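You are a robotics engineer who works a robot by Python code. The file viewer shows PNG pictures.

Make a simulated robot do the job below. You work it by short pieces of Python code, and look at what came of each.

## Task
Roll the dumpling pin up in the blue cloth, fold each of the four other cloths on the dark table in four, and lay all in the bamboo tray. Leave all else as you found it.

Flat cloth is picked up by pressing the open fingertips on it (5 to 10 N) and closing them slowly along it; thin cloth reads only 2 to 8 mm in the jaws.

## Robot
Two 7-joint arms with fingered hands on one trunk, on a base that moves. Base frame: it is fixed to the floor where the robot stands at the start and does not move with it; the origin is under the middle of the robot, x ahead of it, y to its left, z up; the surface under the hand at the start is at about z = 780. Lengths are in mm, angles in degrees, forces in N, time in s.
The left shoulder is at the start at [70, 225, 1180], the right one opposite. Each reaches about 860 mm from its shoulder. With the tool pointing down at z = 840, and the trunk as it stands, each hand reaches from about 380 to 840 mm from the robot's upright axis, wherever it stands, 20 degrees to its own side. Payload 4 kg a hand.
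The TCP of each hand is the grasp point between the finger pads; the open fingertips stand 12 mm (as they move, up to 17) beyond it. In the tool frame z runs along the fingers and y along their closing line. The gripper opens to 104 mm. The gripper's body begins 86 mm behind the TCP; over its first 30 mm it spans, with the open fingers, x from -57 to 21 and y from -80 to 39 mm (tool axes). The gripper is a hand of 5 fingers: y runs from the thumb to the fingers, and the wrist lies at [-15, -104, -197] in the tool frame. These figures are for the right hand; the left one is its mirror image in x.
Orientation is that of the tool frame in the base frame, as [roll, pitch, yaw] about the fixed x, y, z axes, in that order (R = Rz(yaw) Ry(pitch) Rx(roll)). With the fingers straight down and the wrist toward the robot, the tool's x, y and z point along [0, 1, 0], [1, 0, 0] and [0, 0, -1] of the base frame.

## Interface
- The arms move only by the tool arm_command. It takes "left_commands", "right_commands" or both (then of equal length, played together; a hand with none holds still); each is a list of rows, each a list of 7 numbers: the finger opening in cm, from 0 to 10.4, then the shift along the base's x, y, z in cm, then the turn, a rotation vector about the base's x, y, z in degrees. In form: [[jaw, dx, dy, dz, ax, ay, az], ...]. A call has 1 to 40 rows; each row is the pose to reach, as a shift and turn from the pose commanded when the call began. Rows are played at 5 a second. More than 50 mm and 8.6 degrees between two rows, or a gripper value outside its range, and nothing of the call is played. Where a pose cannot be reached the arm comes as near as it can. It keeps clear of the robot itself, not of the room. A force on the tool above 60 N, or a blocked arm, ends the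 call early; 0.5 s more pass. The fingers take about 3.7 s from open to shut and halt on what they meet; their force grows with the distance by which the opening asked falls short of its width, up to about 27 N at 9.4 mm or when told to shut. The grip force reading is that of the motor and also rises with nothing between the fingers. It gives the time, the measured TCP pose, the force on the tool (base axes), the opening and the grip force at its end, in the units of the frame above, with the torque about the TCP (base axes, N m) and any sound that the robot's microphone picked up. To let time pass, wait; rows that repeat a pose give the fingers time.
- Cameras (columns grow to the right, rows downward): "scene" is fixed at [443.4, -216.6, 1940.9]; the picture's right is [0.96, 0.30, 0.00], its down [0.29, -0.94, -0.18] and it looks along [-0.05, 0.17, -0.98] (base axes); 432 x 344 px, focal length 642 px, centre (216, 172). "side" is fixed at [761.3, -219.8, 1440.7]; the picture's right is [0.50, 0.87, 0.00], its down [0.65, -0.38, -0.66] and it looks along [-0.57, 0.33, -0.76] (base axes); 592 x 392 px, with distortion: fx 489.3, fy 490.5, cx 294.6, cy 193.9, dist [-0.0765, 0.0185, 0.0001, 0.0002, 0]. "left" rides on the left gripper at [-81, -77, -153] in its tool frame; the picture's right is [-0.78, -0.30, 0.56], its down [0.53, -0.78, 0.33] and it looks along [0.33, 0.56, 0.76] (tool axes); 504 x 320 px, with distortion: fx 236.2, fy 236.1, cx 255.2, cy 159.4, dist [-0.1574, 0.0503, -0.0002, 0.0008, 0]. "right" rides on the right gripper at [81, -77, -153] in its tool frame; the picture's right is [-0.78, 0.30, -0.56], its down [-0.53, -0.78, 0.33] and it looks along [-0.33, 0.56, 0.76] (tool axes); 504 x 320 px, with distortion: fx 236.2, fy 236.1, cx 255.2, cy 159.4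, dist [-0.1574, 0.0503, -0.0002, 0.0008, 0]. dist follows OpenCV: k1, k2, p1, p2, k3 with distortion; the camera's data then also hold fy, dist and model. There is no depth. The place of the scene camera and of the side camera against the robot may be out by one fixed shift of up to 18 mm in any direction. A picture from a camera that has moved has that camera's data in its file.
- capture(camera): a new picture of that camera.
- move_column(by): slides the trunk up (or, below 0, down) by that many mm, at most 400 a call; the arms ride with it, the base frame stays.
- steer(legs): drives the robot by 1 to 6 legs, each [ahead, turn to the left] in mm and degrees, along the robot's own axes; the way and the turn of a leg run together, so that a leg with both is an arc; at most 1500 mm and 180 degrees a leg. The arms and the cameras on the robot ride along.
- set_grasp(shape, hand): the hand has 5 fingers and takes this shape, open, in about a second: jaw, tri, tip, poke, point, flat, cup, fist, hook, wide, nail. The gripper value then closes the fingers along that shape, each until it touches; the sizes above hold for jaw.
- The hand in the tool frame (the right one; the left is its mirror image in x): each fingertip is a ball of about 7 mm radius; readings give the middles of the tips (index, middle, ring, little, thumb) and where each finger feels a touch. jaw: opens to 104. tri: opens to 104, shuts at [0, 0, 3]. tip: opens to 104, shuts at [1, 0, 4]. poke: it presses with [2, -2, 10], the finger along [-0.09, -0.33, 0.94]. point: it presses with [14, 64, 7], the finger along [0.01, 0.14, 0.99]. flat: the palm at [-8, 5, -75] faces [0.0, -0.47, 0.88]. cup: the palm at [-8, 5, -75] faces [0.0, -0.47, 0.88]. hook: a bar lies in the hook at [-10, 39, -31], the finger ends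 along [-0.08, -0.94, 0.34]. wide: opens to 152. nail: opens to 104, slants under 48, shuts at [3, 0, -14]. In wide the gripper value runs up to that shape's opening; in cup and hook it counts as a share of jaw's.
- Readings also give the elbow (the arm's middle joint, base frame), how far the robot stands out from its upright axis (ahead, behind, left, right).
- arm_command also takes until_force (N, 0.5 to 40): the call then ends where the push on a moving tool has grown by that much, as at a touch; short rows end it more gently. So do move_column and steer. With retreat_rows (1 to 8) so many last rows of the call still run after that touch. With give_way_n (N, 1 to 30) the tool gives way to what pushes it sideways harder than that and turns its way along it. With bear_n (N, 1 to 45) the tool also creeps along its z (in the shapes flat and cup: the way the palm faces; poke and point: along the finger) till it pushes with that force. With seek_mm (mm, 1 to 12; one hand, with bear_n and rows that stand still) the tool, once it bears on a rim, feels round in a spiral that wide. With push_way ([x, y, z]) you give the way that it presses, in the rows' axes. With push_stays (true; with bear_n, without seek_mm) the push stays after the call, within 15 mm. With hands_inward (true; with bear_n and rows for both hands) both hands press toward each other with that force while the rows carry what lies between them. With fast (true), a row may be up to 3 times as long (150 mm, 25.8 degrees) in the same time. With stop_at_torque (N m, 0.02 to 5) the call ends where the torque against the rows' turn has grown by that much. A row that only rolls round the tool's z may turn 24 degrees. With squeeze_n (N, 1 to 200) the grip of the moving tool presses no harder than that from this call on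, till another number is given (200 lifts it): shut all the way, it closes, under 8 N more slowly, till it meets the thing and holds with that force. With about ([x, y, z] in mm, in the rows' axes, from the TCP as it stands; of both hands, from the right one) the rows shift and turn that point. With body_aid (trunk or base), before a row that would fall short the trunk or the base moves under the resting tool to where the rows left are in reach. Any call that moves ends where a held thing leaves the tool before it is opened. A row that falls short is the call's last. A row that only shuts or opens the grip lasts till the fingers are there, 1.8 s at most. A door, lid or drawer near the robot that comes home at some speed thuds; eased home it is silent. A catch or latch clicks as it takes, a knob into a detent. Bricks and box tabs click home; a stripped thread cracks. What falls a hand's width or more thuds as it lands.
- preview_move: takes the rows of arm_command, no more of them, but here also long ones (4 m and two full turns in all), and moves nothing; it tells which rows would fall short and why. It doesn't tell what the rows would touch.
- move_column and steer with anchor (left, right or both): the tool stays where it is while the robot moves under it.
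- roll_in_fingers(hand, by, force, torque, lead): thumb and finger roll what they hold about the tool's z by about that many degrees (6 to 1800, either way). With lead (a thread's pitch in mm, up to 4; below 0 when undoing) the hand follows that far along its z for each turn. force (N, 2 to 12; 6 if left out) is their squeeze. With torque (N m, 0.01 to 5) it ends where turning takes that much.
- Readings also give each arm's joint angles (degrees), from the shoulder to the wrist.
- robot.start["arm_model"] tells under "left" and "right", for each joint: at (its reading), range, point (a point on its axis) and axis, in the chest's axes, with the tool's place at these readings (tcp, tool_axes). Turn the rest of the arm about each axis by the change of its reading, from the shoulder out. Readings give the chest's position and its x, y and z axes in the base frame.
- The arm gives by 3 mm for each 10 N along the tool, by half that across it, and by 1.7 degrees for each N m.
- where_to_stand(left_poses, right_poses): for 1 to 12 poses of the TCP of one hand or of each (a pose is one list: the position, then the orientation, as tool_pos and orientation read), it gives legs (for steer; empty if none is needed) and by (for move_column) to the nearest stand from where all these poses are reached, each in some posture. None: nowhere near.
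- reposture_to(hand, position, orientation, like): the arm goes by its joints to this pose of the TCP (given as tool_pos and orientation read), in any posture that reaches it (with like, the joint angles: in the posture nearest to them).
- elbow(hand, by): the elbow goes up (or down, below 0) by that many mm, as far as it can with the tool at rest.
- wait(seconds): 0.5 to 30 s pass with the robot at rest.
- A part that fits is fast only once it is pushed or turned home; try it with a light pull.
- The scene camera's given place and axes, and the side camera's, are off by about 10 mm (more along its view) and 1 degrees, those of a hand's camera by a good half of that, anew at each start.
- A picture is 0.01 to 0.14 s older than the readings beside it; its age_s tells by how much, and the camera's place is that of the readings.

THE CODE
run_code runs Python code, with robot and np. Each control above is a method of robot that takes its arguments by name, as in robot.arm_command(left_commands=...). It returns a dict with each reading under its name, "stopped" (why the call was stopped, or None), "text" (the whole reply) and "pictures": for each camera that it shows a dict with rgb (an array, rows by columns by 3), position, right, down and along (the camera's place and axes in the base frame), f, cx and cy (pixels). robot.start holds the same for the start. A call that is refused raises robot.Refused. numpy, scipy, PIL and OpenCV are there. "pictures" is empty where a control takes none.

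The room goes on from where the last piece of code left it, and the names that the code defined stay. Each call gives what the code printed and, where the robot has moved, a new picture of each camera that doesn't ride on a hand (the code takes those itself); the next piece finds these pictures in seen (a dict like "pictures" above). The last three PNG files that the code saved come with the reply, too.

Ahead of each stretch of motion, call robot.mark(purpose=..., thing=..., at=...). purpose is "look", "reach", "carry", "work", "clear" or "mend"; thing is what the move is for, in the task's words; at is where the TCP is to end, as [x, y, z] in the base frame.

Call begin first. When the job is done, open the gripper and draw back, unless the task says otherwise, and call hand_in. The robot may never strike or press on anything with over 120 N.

Request:
begin()

```text
The code runs in /workdir/runs/start0.
t: 0.0
left_tool_pos: [503.7, 151.7, 960.7]
left_orientation: [-179.9, 0.0, 90.0]
left_wrist_force: [0.0, 0.0, 0.0]
left_wrist_torque: [0.0, 0.0, 0.0]
left_opening: 103.8
left_finger_force: 0.0
left_shape: jaw
left_fingertips: [[-6.2, 58.2, 2.2], [10.8, 59.5, 4.0], [27.7, 60.0, 0.5], [43.4, 57.0, -19.0], [0.1, -59.0, 1.7]]
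left_joint angles: [54.9, 41.6, -53.5, 124.2, 39.0, -97.6, 61.4]
left_elbow: [287.0, 432.0, 1042.0]
right_tool_pos: [465.4, -234.0, 973.8]
right_orientation: [-179.8, -0.1, 89.7]
right_wrist_force: [0.0, 0.0, 0.0]
right_wrist_torque: [0.0, 0.0, 0.0]
right_opening: 103.8
right_finger_force: 0.0
right_shape: jaw
right_fingertips: [[6.1, 58.3, 2.9], [-10.9, 58.7, 3.8], [-28.5, 59.3, -0.5], [-43.4, 56.5, -19.3], [0.7, -59.2, 1.7]]
right_joint angles: [38.5, 52.7, -31.3, 133.0, 44.4, -97.5, 51.5]
right_elbow: [213.0, -481.0, 1028.0]
trunk travel left (down, up): [-675.0, 265.0]
robot x, y, heading: [0.9, 1.8, -0.2]
stands out: [580.0, 270.0, 510.0, 560.0]
chest position: [0.2, -0.0, 1180.2]
chest axes: [[1.0, 0.0, -0.0002], [0.0, 1.0, 0.0], [0.0002, 0.0, 1.0]]
at 0 s; pictures: scene, side
```

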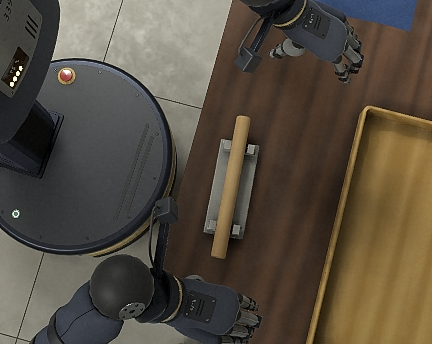

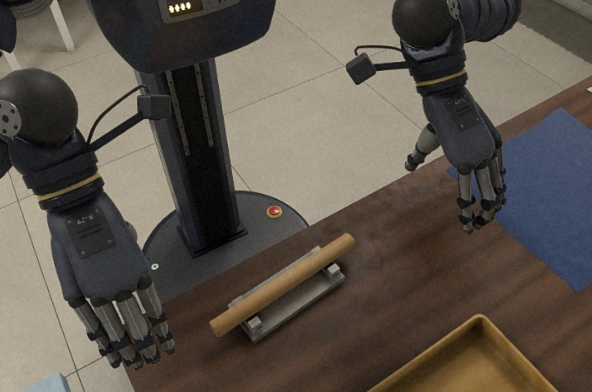

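```python
import cv2, os, json
from PIL import Image
print(robot.start.keys())
for k,v in robot.start.items():
    if k not in('pictures','text'): print(k, v)
def save(p,name,s=2):
    im=Image.fromarray(np.asarray(p['rgb']).astype(np.uint8))
    im=im.resize((int(im.width*s),int(im.height*s)),Image.LANCZOS)
    im.save(name)
P={}
for c in ['left','right']:
    r=robot.capture(camera=c)
    P[c]=r['pictures'][c]
    print({k:v for k,v in P[c].items() if k!='rgb'})
    save(P[c],c+'.png')
for c in ['scene','side']:
    print({k:v for k,v in robot.start['pictures'][c].items() if k!='rgb'})
```

```text
dict_keys(['stopped', 'text', 't', 'left_tool_pos', 'left_orientation', 'left_wrist_force', 'left_wrist_torque', 'left_opening', 'left_finger_force', 'left_shape', 'left_fingertips', 'left_joint angles', 'left_elbow', 'right_tool_pos', 'right_orientation', 'right_wrist_force', 'right_wrist_torque', 'right_opening', 'right_finger_force', 'right_shape', 'right_fingertips', 'right_joint angles', 'right_elbow', 'trunk travel left (down, up)', 'robot x, y, heading', 'stands out', 'chest position', 'chest axes', 'pictures', 'arm_model'])
stopped None
t 0.0
left_tool_pos [503.7, 151.7, 960.7]
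left_orientation [-179.9, 0.0, 90.0]
left_wrist_force [0.0, 0.0, 0.0]
left_wrist_torque [0.0, 0.0, 0.0]
left_opening 103.8
left_finger_force 0.0
left_shape jaw
left_fingertips [[-6.2, 58.2, 2.2], [10.8, 59.5, 4.0], [27.7, 60.0, 0.5], [43.4, 57.0, -19.0], [0.1, -59.0, 1.7]]
left_joint angles [54.9, 41.6, -53.5, 124.2, 39.0, -97.6, 61.4]
left_elbow [287.0, 432.0, 1042.0]
right_tool_pos [465.4, -234.0, 973.8]
right_orientation [-179.8, -0.1, 89.7]
right_wrist_force [0.0, 0.0, 0.0]
right_wrist_torque [0.0, 0.0, 0.0]
right_opening 103.8
right_finger_force 0.0
right_shape jaw
right_fingertips [[6.1, 58.3, 2.9], [-10.9, 58.7, 3.8], [-28.5, 59.3, -0.5], [-43.4, 56.5, -19.3], [0.7, -59.2, 1.7]]
right_joint angles [38.5, 52.7, -31.3, 133.0, 44.4, -97.5, 51.5]
right_elbow [213.0, -481.0, 1028.0]
trunk travel left (down, up) [-675.0, 265.0]
robot x, y, heading [0.9, 1.8, -0.2]
stands out [580.0, 270.0, 510.0, 560.0]
chest position [0.2, -0.0, 1180.2]
chest axes [[1.0, 0.0, -0.0002], [0.0, 1.0, 0.0], [0.0002, 0.0, 1.0]]
arm_model {'left': {'at': [54.94, 41.65, -53.5, 124.24, 39.02, -97.56, 61.42], 'range': [[-66.0, 170.0], [-23.0, 147.0], [-147.0, 147.0], [2.0, 144.0], [-164.0, 164.0], [-115.0, 115.0], [-172.0, 172.0]], 'point': [[69.8, 155.0, 0.1], [69.8, 225.0, 0.1], [130.4, 290.8, -42.4], [287.3, 432.3, -137.9], [335.9, 350.2, -104.3], [399.1, 166.7, -22.0], [432.2, 166.7, -65.9]], 'axis': [[0.0, -1.0, 0.0], [0.5742, 0.0, 0.8187], [-0.6117, -0.6645, 0.4291], [-0.138, -0.4444, -0.8851], [-0.2998, 0.8705, -0.3904], [-0.7016, -0.4784, -0.5281], [-0.6014, 0.0, 0.799]], 'slides': [False, False, False, False, False, False, False], 'tcp': [503.4, 151.7, -219.3], 'tool_axes': [[0.0, 1.0, 0.0], [1.0, 0.0, -0.0006], [-0.0006, 0.0, -1.0]]}, 'right': {'at': [38.47, 52.65, -31.26, 133.03, 44.36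, -97.54, 51.5], 'range': [[-66.0, 170.0], [-23.0, 147.0], [-147.0, 147.0], [2.0, 144.0], [-164.0, 164.0], [-115.0, 115.0], [-172.0, 172.0]], 'point': [[69.8, -155.0, 0.1], [69.8, -225.0, 0.1], [107.2, -303.7, -46.9], [212.9, -481.0, -152.5], [272.6, -411.7, -109.3], [361.0, -248.8, -8.7], [394.0, -248.9, -52.7]], 'axis': [[0.0, -1.0, 0.0], [-0.7829, 0.0, -0.6222], [0.3774, -0.795, -0.4749], [-0.0166, -0.5186, 0.8549], [0.4193, 0.7726, 0.4768], [0.6228, -0.6269, 0.4681], [0.5999, -0.0015, -0.8001]], 'slides': [False, False, False, False, False, False, False], 'tcp': [465.1, -234.0, -206.2], 'tool_axes': [[0.0054, 1.0, 0.0021], [1.0, -0.0054, -0.0024], [-0.0024, 0.0022, -1.0]]}}
{'position': array([ 427.2,   70.7, 1113.6]), 'right': array([-0.2956, -0.7762, -0.5569]), 'down': array([-0.7786,  0.5335, -0.3302]), 'along': array([ 0.5534,  0.336 , -0.7621]), 'f': 236.2, 'cx': 255.2, 'cy': 159.4, 'fy': 236.1, 'dist': array([-0.1574,  0.0503, -0.0002,  0.0008,  0.    ]), 'model': 'radial', 'age_s': 0.043}
{'position': array([ 389.1, -152.1, 1126.9]), 'right': array([ 0.2958, -0.7789,  0.5531]), 'down': array([-0.7799, -0.5312, -0.331 ]), 'along': array([ 0.5516, -0.3334, -0.7646]), 'f': 236.2, 'cx': 255.2, 'cy': 159.4, 'fy': 236.1, 'dist': array([-0.1574,  0.0503, -0.0002,  0.0008,  0.    ]), 'model': 'radial', 'age_s': 0.02}
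{'position': array([ 443.4, -216.6, 1940.9]), 'right': array([0.9553, 0.2955, 0.    ]), 'down': array([ 0.2906, -0.9397, -0.1804]), 'along': array([-0.0533,  0.1724, -0.9836]), 'f': 641.9, 'cx': 216.0, 'cy': 172.0, 'age_s': 0.039}
{'position': array([ 761.3, -219.8, 1440.7]), 'right': array([0.4985, 0.8669, 0.    ]), 'down': array([ 0.6545, -0.3764, -0.6558]), 'along': array([-0.5685,  0.3269, -0.755 ]), 'f': 489.3, 'cx': 294.6, 'cy': 193.9, 'fy': 490.5, 'dist': array([-0.0765,  0.0185,  0.0001,  0.0002,  0.    ]), 'model': 'radial', 'age_s': 0.042}
at 0 s; pictures: left.png, right.png
```

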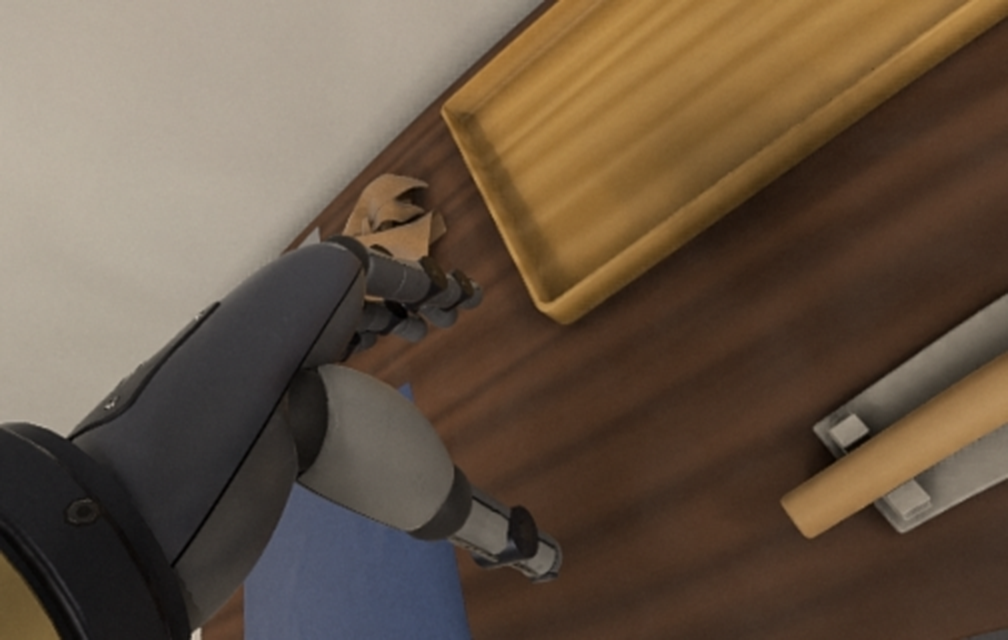

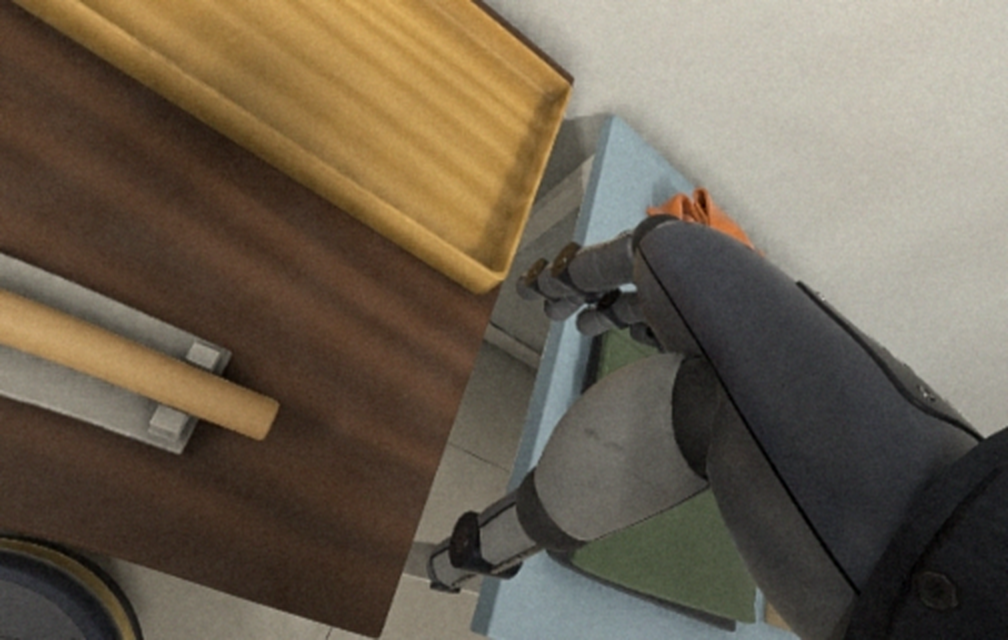

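```python
from scipy.spatial.transform import Rotation as Rot
def proj(p,X):
    X=np.asarray(X,float); d=X-p['position']
    x=d@p['right']; y=d@p['down']; z=d@p['along']
    z=np.where(z>1e-3,z,np.nan)
    x=x/z; y=y/z
    if 'dist' in p:
        k1,k2,p1,p2,k3=p['dist']; r2=x*x+y*y
        f=1+k1*r2+k2*r2**2+k3*r2**3
        xd=x*f+2*p1*x*y+p2*(r2+2*x*x); yd=y*f+p1*(r2+2*y*y)+2*p2*x*y
        x,y=xd,yd
    return np.stack([p['f']*x+p['cx'],p.get('fy',p['f'])*y+p['cy']],-1)
def ray(p,uv):
    uv=np.asarray(uv,float).reshape(-1,1,2)
    K=np.array([[p['f'],0,p['cx']],[0,p.get('fy',p['f']),p['cy']],[0,0,1]])
    n=cv2.undistortPointsIter(uv,K,np.asarray(p.get('dist',np.zeros(5)),float),None,None,(cv2.TERM_CRITERIA_COUNT,100,0)).reshape(-1,2)
    d=n[:,:1]*p['right']+n[:,1:]*p['down']+p['along']
    return d/np.linalg.norm(d,axis=1,keepdims=True)
def onz(p,uv,z=780):
    d=ray(p,uv); t=(z-p['position'][2])/d[:,2]
    return p['position']+d*t[:,None]
def tri(obs):
    A=np.zeros((3,3));b=np.zeros(3)
    for p,uv in obs:
        d=ray(p,uv)[0]; M=np.eye(3)-np.outer(d,d); A+=M; b+=M@p['position']
    X=np.linalg.solve(A,b)
    return X,[np.round(proj(p,X)-np.array(uv),1) for p,uv in obs]
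def ortho(p,x0,x1,y0,y1,z=780,s=1.0,grid=50,name=None):
    # image: up=+x, left=+y
    H=int((x1-x0)*s);W=int((y1-y0)*s)
    xs=x1-(np.arange(H)+.5)/s; ys=y1-(np.arange(W)+.5)/s
    X=np.stack(np.broadcast_arrays(xs[:,None],ys[None,:],z),-1).astype(float)
    uv=np.nan_to_num(proj(p,X),nan=-10).astype(np.float32)
    im=cv2.remap(np.asarray(p['rgb']).astype(np.uint8),uv[...,0],uv[...,1],cv2.INTER_CUBIC)
    if grid:
        ov=im.copy()
        for x in range(int(np.ceil(x0/grid))*grid,int(x1)+1,grid):
            r=int((x1-x)*s); cv2.line(ov,(0,r),(W,r),(255,255,255),1)
        for y in range(int(np.ceil(y0/grid))*grid,int(y1)+1,grid):
            c=int((y1-y)*s); cv2.line(ov,(c,0),(c,H),(255,255,255),1)
        im=cv2.addWeighted(im,.8,ov,.2,0)
        st=grid if grid*s>=40 else 2*grid
        for x in range(int(np.ceil(x0/st))*st,int(x1)+1,st):
            r=int((x1-x)*s); cv2.putText(im,str(x),(2,r-2),0,.4,(255,255,0),1)
        for y in range(int(np.ceil(y0/st))*st,int(y1)+1,st):
            c=int((y1-y)*s); cv2.putText(im,str(y),(c+2,12),0,.4,(0,255,255),1)
    if name: Image.fromarray(im).save(name)
    return im
S0=robot.start['pictures']
ortho(S0['scene'],200,1000,-500,500,name='a.png')
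ortho(S0['side'],200,1000,-400,800,name='b.png')
ortho(P['left'],200,1100,-300,1100,s=0.9,name='c.png');
```

```text
at 0 s; pictures: a.png, b.png, c.png
```

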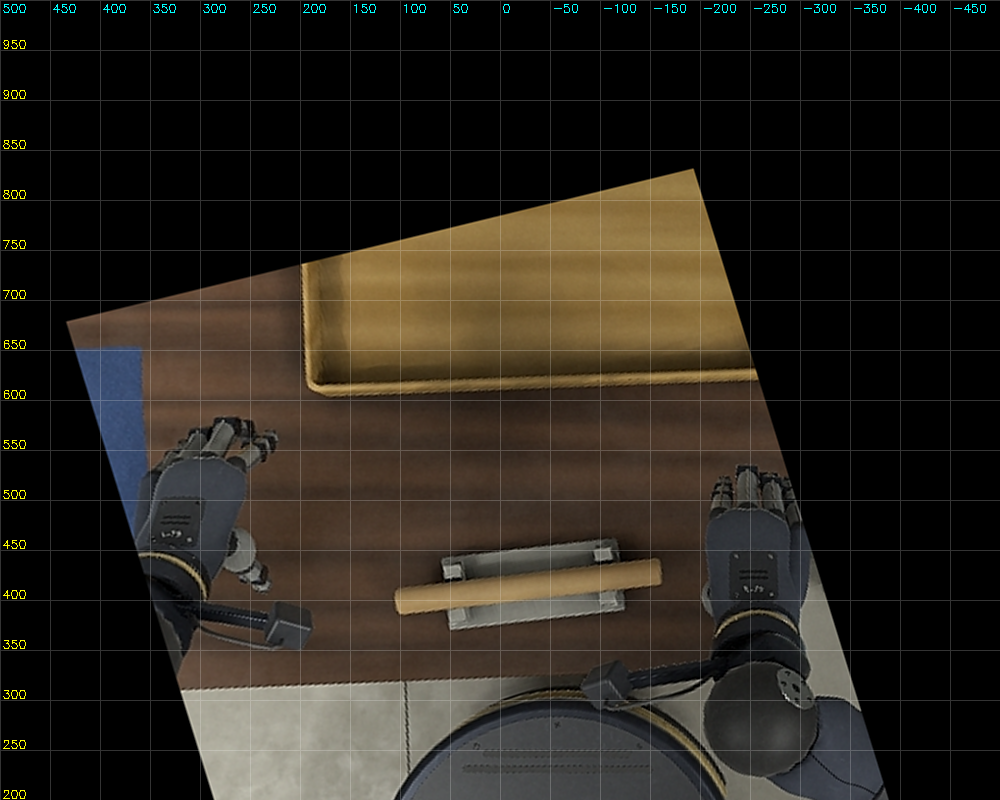

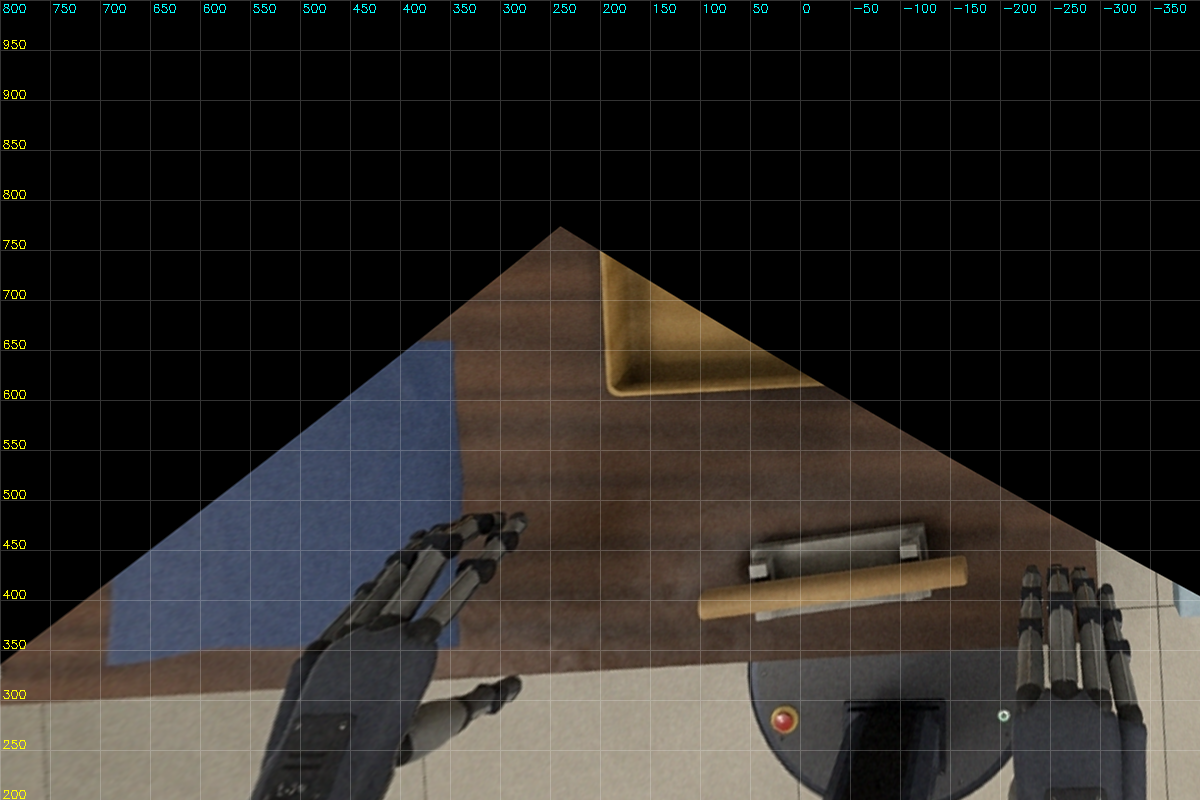

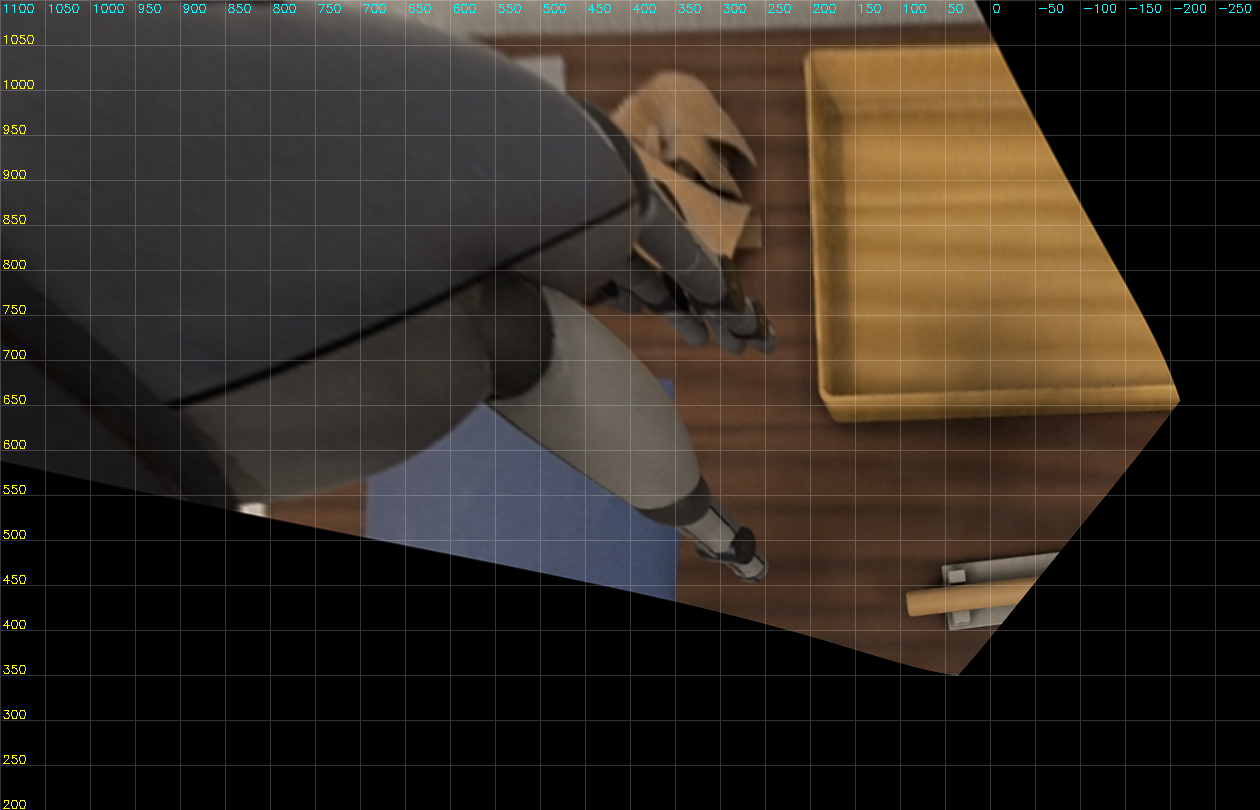

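```python
ST=dict(robot.start)
def upd(r):
    for k,v in r.items():
        if k not in('pictures',): ST[k]=v
    return r
def Rm(o): return Rot.from_euler('xyz',o,degrees=True)
def pose(h): return np.array(ST[h+'_tool_pos'],float),Rm(ST[h+'_orientation'])
def down(yaw): return Rm([180,0,yaw])
CAMT={}
for h in('left','right'):
    p0,R0=pose(h); M=R0.as_matrix(); c=P[h]
    CAMT[h]=dict(position=M.T@(c['position']-p0),right=M.T@c['right'],down=M.T@c['down'],along=M.T@c['along'])
def virt(h,p,R):
    M=R.as_matrix(); c=dict(P[h]); t=CAMT[h]
    c['position']=np.array(p)+M@t['position']
    for k in('right','down','along'): c[k]=M@t[k]
    return c
mask=np.full((320,504,3),255,np.uint8)
cv2.fillPoly(mask,[np.array([(0,208),(35,215),(140,125),(180,118),(242,140),(235,230),(282,270),(275,295),(150,245),(95,320),(0,320)])],(90,90,90))
ims=[]
for pos,yaw in [((480,480,1150),150),((500,560,1200),130),((450,550,1200),170)]:
    c=virt('left',pos,down(yaw)); c['rgb']=mask
    ims.append(ortho(c,200,1200,-300,1900,s=0.4,grid=100))
    p0,R0=pose('left')
    row=[10.4,*((np.array(pos)-p0)/10),*(down(yaw)*R0.inv()).as_rotvec(degrees=True)]
    print(robot.preview_move(left_commands=[row])['text'])
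Image.fromarray(np.vstack(ims)).save('a.png')
```

```text
every row is in reach
left fingertips at the last pose, as now bent (base frame): [[514.0, 527.0, 1147.0], [500.0, 537.0, 1146.0], [486.0, 546.0, 1150.0], [471.0, 551.0, 1169.0], [450.0, 429.0, 1148.0]]
every row is in reach
left fingertips at the last pose, as now bent (base frame): [[548.0, 593.0, 1197.0], [538.0, 606.0, 1196.0], [528.0, 620.0, 1200.0], [516.0, 630.0, 1219.0], [455.0, 522.0, 1198.0]]
every row is in reach
left fingertips at the last pose, as now bent (base frame): [[466.0, 606.0, 1197.0], [449.0, 610.0, 1196.0], [433.0, 614.0, 1200.0], [417.0, 614.0, 1219.0], [440.0, 492.0, 1198.0]]
at 0 s; pictures: scene, side, a.png
```

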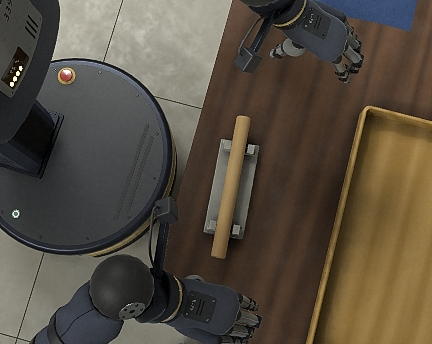

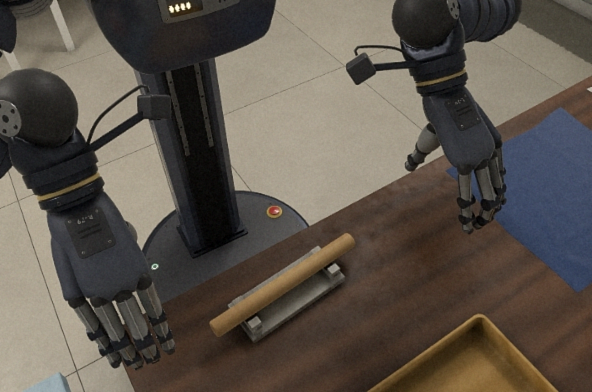

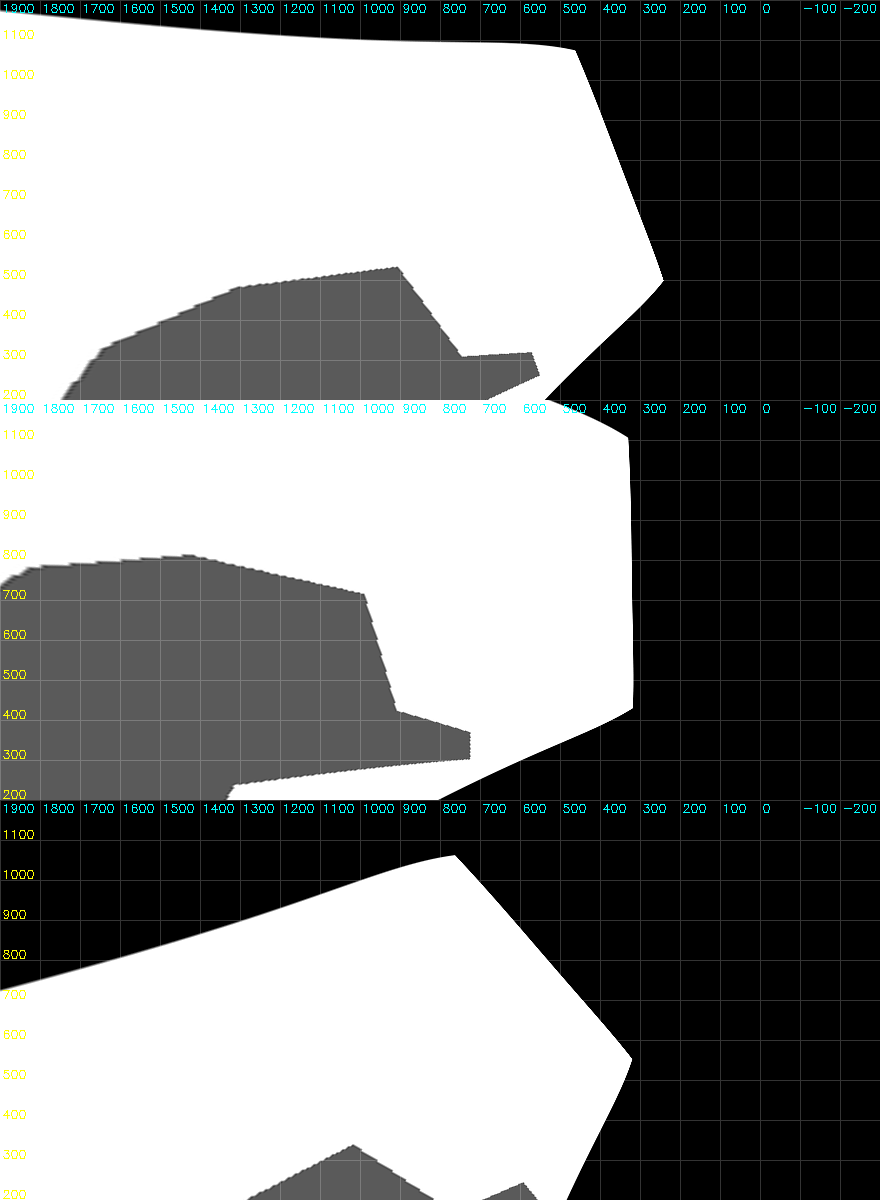

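```python
from scipy.spatial.transform import Slerp
from scipy.interpolate import PchipInterpolator
JAW={'left':104.,'right':104.}
def brief(r):
    s='t=%.1f stopped=%s'%(r['t'],r['stopped'])
    for h in('left','right'):
        s+='\n %s %s %s F=%s open=%s grip=%s'%(h[0].upper(),r[h+'_tool_pos'],r[h+'_orientation'],r[h+'_wrist_force'],r[h+'_opening'],r[h+'_finger_force'])
    known=('t:','left_','right_','trunk travel','robot x','stands out','chest ')
    ex=[l for l in r['text'].split('\n') if l.strip() and not l.startswith(known)]
    ex+=[l for l in r['text'].split('\n') if 'touch' in l and l.startswith(('left_','right_'))]
    if ex: s+='\n  '+'\n  '.join(ex)
    print(s)
def mkpath(h,wps,start=None):
    # wps: list of (pos,R or None,jaw or None)
    p0,R0=start or pose(h); ps=[p0];Rs=[R0];js=[JAW[h]]
    for w in wps:
        ps.append(np.array(w[0],float) if w[0] is not None else ps[-1])
        Rs.append(w[1] if len(w)>1 and w[1] is not None else Rs[-1])
        js.append(w[2] if len(w)>2 and w[2] is not None else js[-1])
    return np.array(ps),Rs,np.array(js,float)
def plan(paths,step=35,ang=7,ease=True,n=None,smooth=True):
    K=len(next(iter(paths.values()))[0])
    seg=np.zeros(K-1)
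    for ps,Rs,js in paths.values():
        for i in range(K-1):
            seg[i]=max(seg[i],np.linalg.norm(ps[i+1]-ps[i])/step,np.degrees((Rs[i+1]*Rs[i].inv()).magnitude())/ang,0.05)
    T=np.r_[0,np.cumsum(seg)]
    N=n or max(1,int(np.ceil(T[-1]+(1 if ease and T[-1]>2 else 0))))
    while True:
        u=np.arange(1,N+1)/N
        if ease and N>3:
            w=np.ones(N);w[0]=w[-1]=.5;u=np.cumsum(w)/w.sum()
        t=np.clip(u*T[-1],0,T[-1]); out={};ok=True
        for h,(ps,Rs,js) in paths.items():
            pp=PchipInterpolator(T,ps)(t) if (smooth and K>2) else np.stack([np.interp(t,T,ps[:,k]) for k in range(3)],1)
            RR=Slerp(T,Rot.concatenate(Rs))(t); jj=np.interp(t,T,js)
            rows=np.c_[jj/10,(pp-ps[0])/10,(RR*Rs[0].inv()).as_rotvec(degrees=True)]
            d=np.diff(np.vstack([ps[0],pp]),axis=0)
            allR=Rot.concatenate([Rs[0],RR]); da=np.degrees((allR[1:]*allR[:-1].inv()).magnitude())
            if np.linalg.norm(d,axis=1).max()>49 or da.max()>8.4: ok=False
            out[h]=rows
        if ok: return out
        N+=1
def go(left=None,right=None,step=35,ang=7,ease=True,n=None,smooth=True,hold=0,prev=False,quiet=False,start={},**kw):
    paths={h:mkpath(h,w,start.get(h)) for h,w in(('left',left),('right',right)) if w is not None}
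    rows=plan(paths,step,ang,ease,n,smooth)
    if hold: rows={h:np.vstack([r]+[r[-1:]]*hold) for h,r in rows.items()}
    N=len(next(iter(rows.values())))
    if prev:
        idx=np.unique(np.linspace(0,N-1,min(N,40)).round().astype(int))
        r=robot.preview_move(**{h+'_commands':np.round(x[idx],3).tolist() for h,x in rows.items()})
        print(N,'rows:',' | '.join(l for l in r['text'].split('\n') if 'fingertips' not in l)); return r
    assert N<=40,N
    r=upd(robot.arm_command(**{h+'_commands':np.round(x,3).tolist() for h,x in rows.items()},**kw))
    for h,x in rows.items(): JAW[h]=x[-1,0]*10
    if not quiet: brief(r)
    return r
def cap(c,name=None,s=2):
    r=robot.capture(camera=c); p=r['pictures'][c]
    if name: save(p,name,s)
    return p
robot.mark(purpose='look',thing='the cloths on the dark table',at=[480,480,1180])
go(left=[((480,480,1180),down(158))],step=42,ang=8)
L1=cap('left','left.png')
ortho(L1,200,1200,100,2000,s=0.7,grid=100,name='a.png');
```

```text
t=2.7 stopped=None
 L [479.4, 480.3, 1179.7] [-179.8, -0.1, 158.0] F=[0.7, 0.6, -0.1] open=103.8 grip=0.0
 R [465.4, -233.9, 973.7] [-179.8, -0.1, 89.7] F=[-2.0, 0.2, -0.1] open=103.8 grip=0.1
  left joints allow a turn about the tool's z of: [160.0, -50.0]
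at 3 s; pictures: scene, side, left.png, a.png
```

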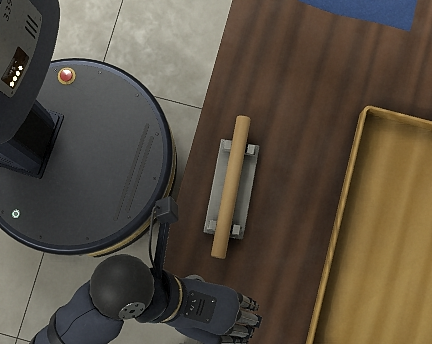

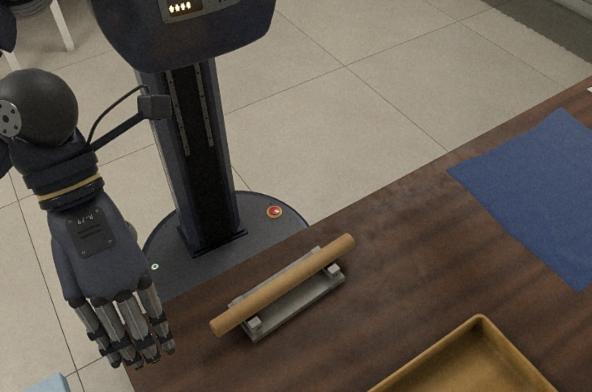

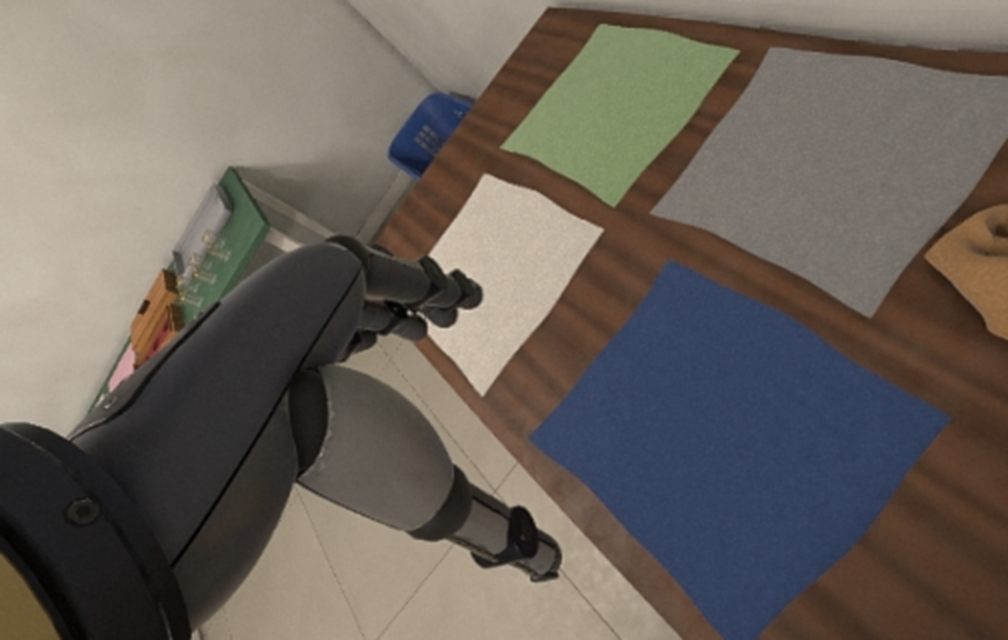

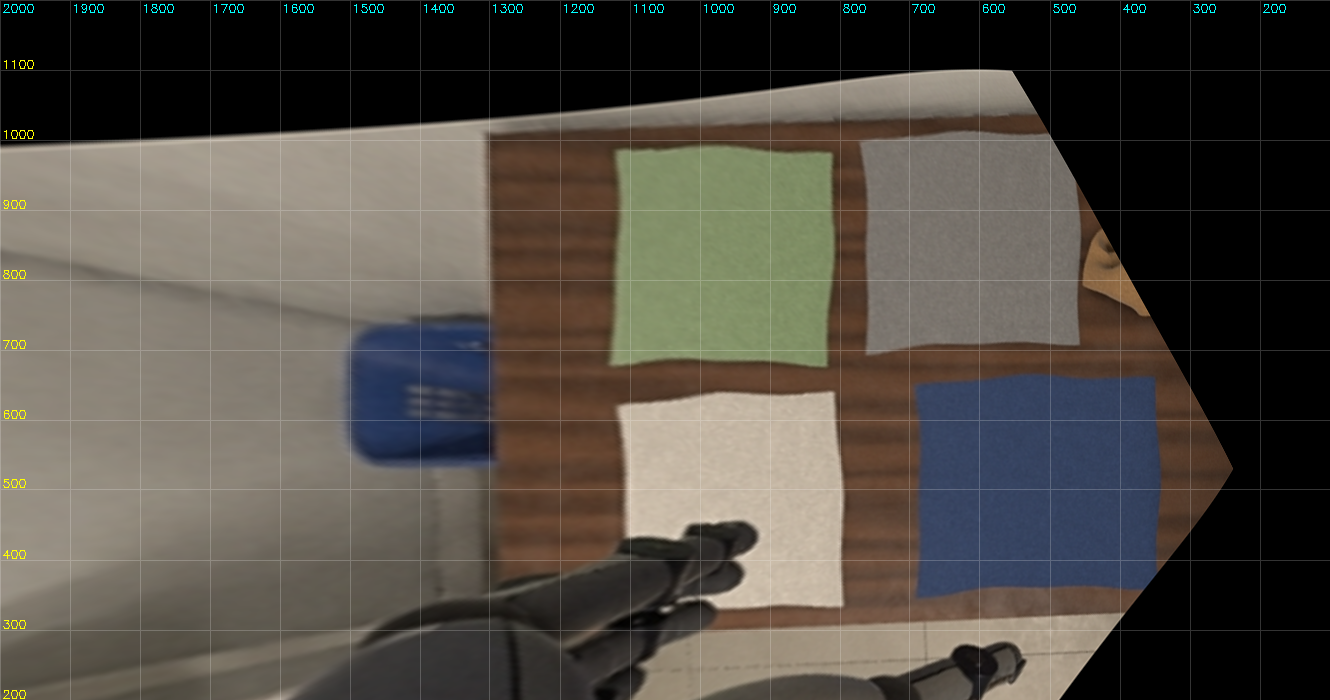

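```python
def zoom(p,u0,v0,u1,v1,s=6,name=None,pts=None,tick=10,gain=1.0):
    a=np.asarray(p['rgb']).astype(np.uint8)
    M=np.array([[s,0,-u0*s],[0,s,-v0*s]],float)
    im=cv2.warpAffine(a,M,(int((u1-u0)*s),int((v1-v0)*s)),flags=cv2.INTER_CUBIC)
    im=np.clip(im*gain,0,255).astype(np.uint8)
    for u in range(int(np.ceil(u0/tick))*tick,u1,tick):
        c=int((u-u0)*s); cv2.line(im,(c,0),(c,6),(255,255,0),1); cv2.putText(im,str(u),(c+2,16),0,.35,(255,255,0),1)
        for v in range(int(np.ceil(v0/tick))*tick,v1,tick):
            cv2.circle(im,(c,int((v-v0)*s)),0,(0,255,255),1)
    for v in range(int(np.ceil(v0/tick))*tick,v1,tick):
        r=int((v-v0)*s); cv2.line(im,(0,r),(6,r),(255,255,0),1); cv2.putText(im,str(v),(8,r+4),0,.35,(255,255,0),1)
    if pts is not None:
        for q in np.atleast_2d(pts):
            if np.isfinite(q).all(): cv2.drawMarker(im,(int((q[0]-u0)*s),int((q[1]-v0)*s)),(255,0,0),cv2.MARKER_CROSS,9,1)
    if name: Image.fromarray(im).save(name)
    return im
def hcat(ims,name):
    H=max(i.shape[0] for i in ims)
    Image.fromarray(np.hstack([np.pad(i,((0,H-i.shape[0]),(0,6),(0,0))) for i in ims])).save(name)
SC1=seen['scene'];SD1=seen['side']
hcat([zoom(SC1,190,105,275,270,5),zoom(SD1,200,220,370,350,5)],'a.png')
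hcat([zoom(P['left'],380,135,504,280,5),zoom(P['right'],0,115,150,240,5)],'b.png')
```

```text
at 3 s; pictures: a.png, b.png
```

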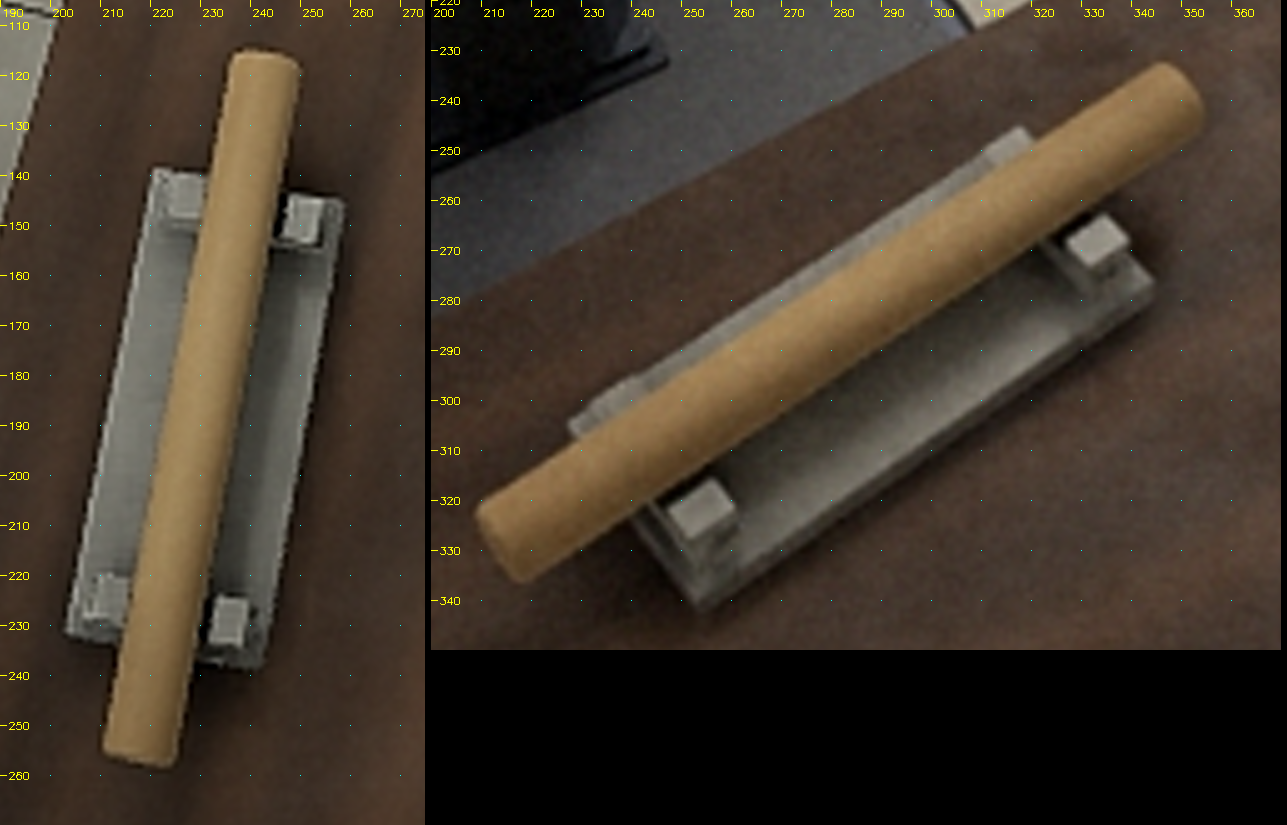

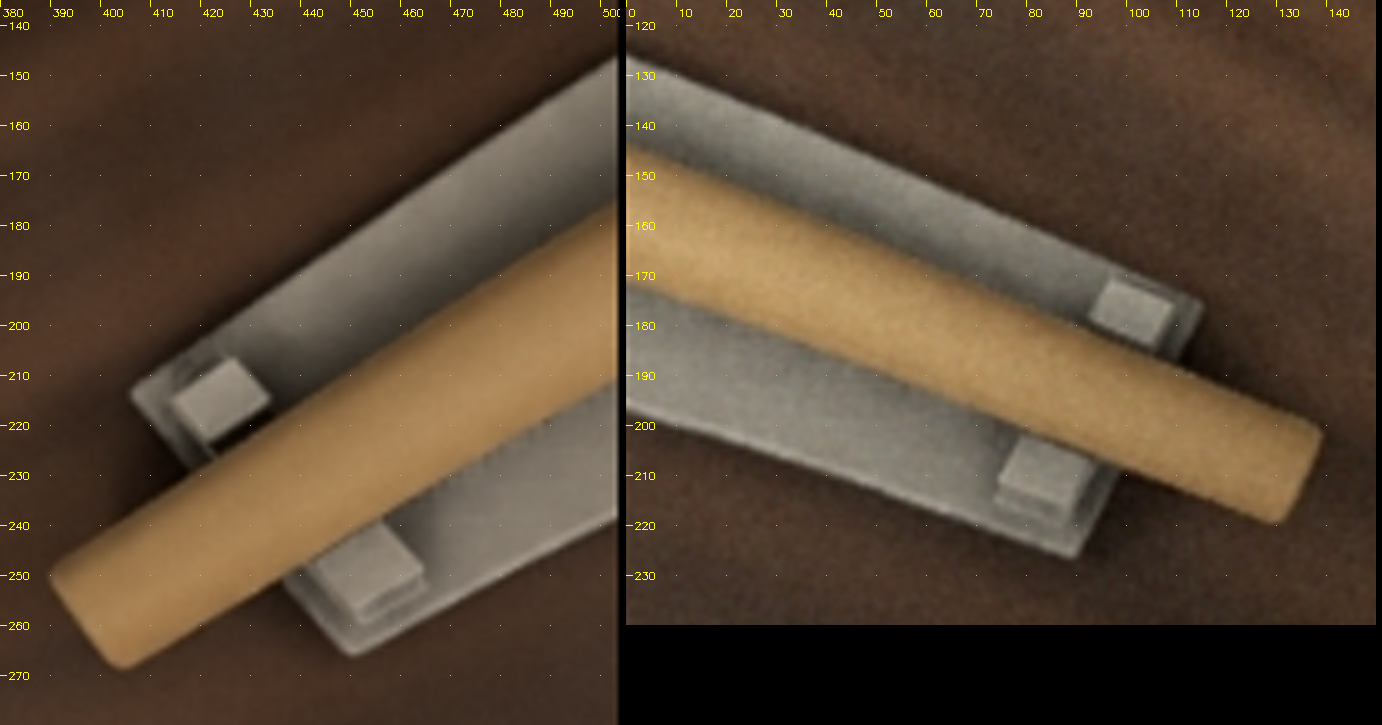

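```python
hcat([zoom(SC1,290,0,432,130,4),zoom(SD1,430,90,592,345,4)],'a.png')
def tipsw(h):
    p,R=pose(h); return p+R.apply(np.array(ST[h+'_fingertips']))
def tips0(h):
    s=robot.start; return np.array(s[h+'_tool_pos'])+Rm(s[h+'_orientation']).apply(np.array(s[h+'_fingertips']))
hcat([zoom(P['left'],170,110,310,310,4.5,pts=proj(P['left'],tips0('left')),gain=1.6),zoom(P['right'],200,110,340,310,4.5,pts=proj(P['right'],tips0('right')),gain=1.6)],'b.png')
hcat([zoom(L1,250,110,504,320,4.5)],'c.png')
```

```text
at 3 s; pictures: a.png, b.png, c.png
```

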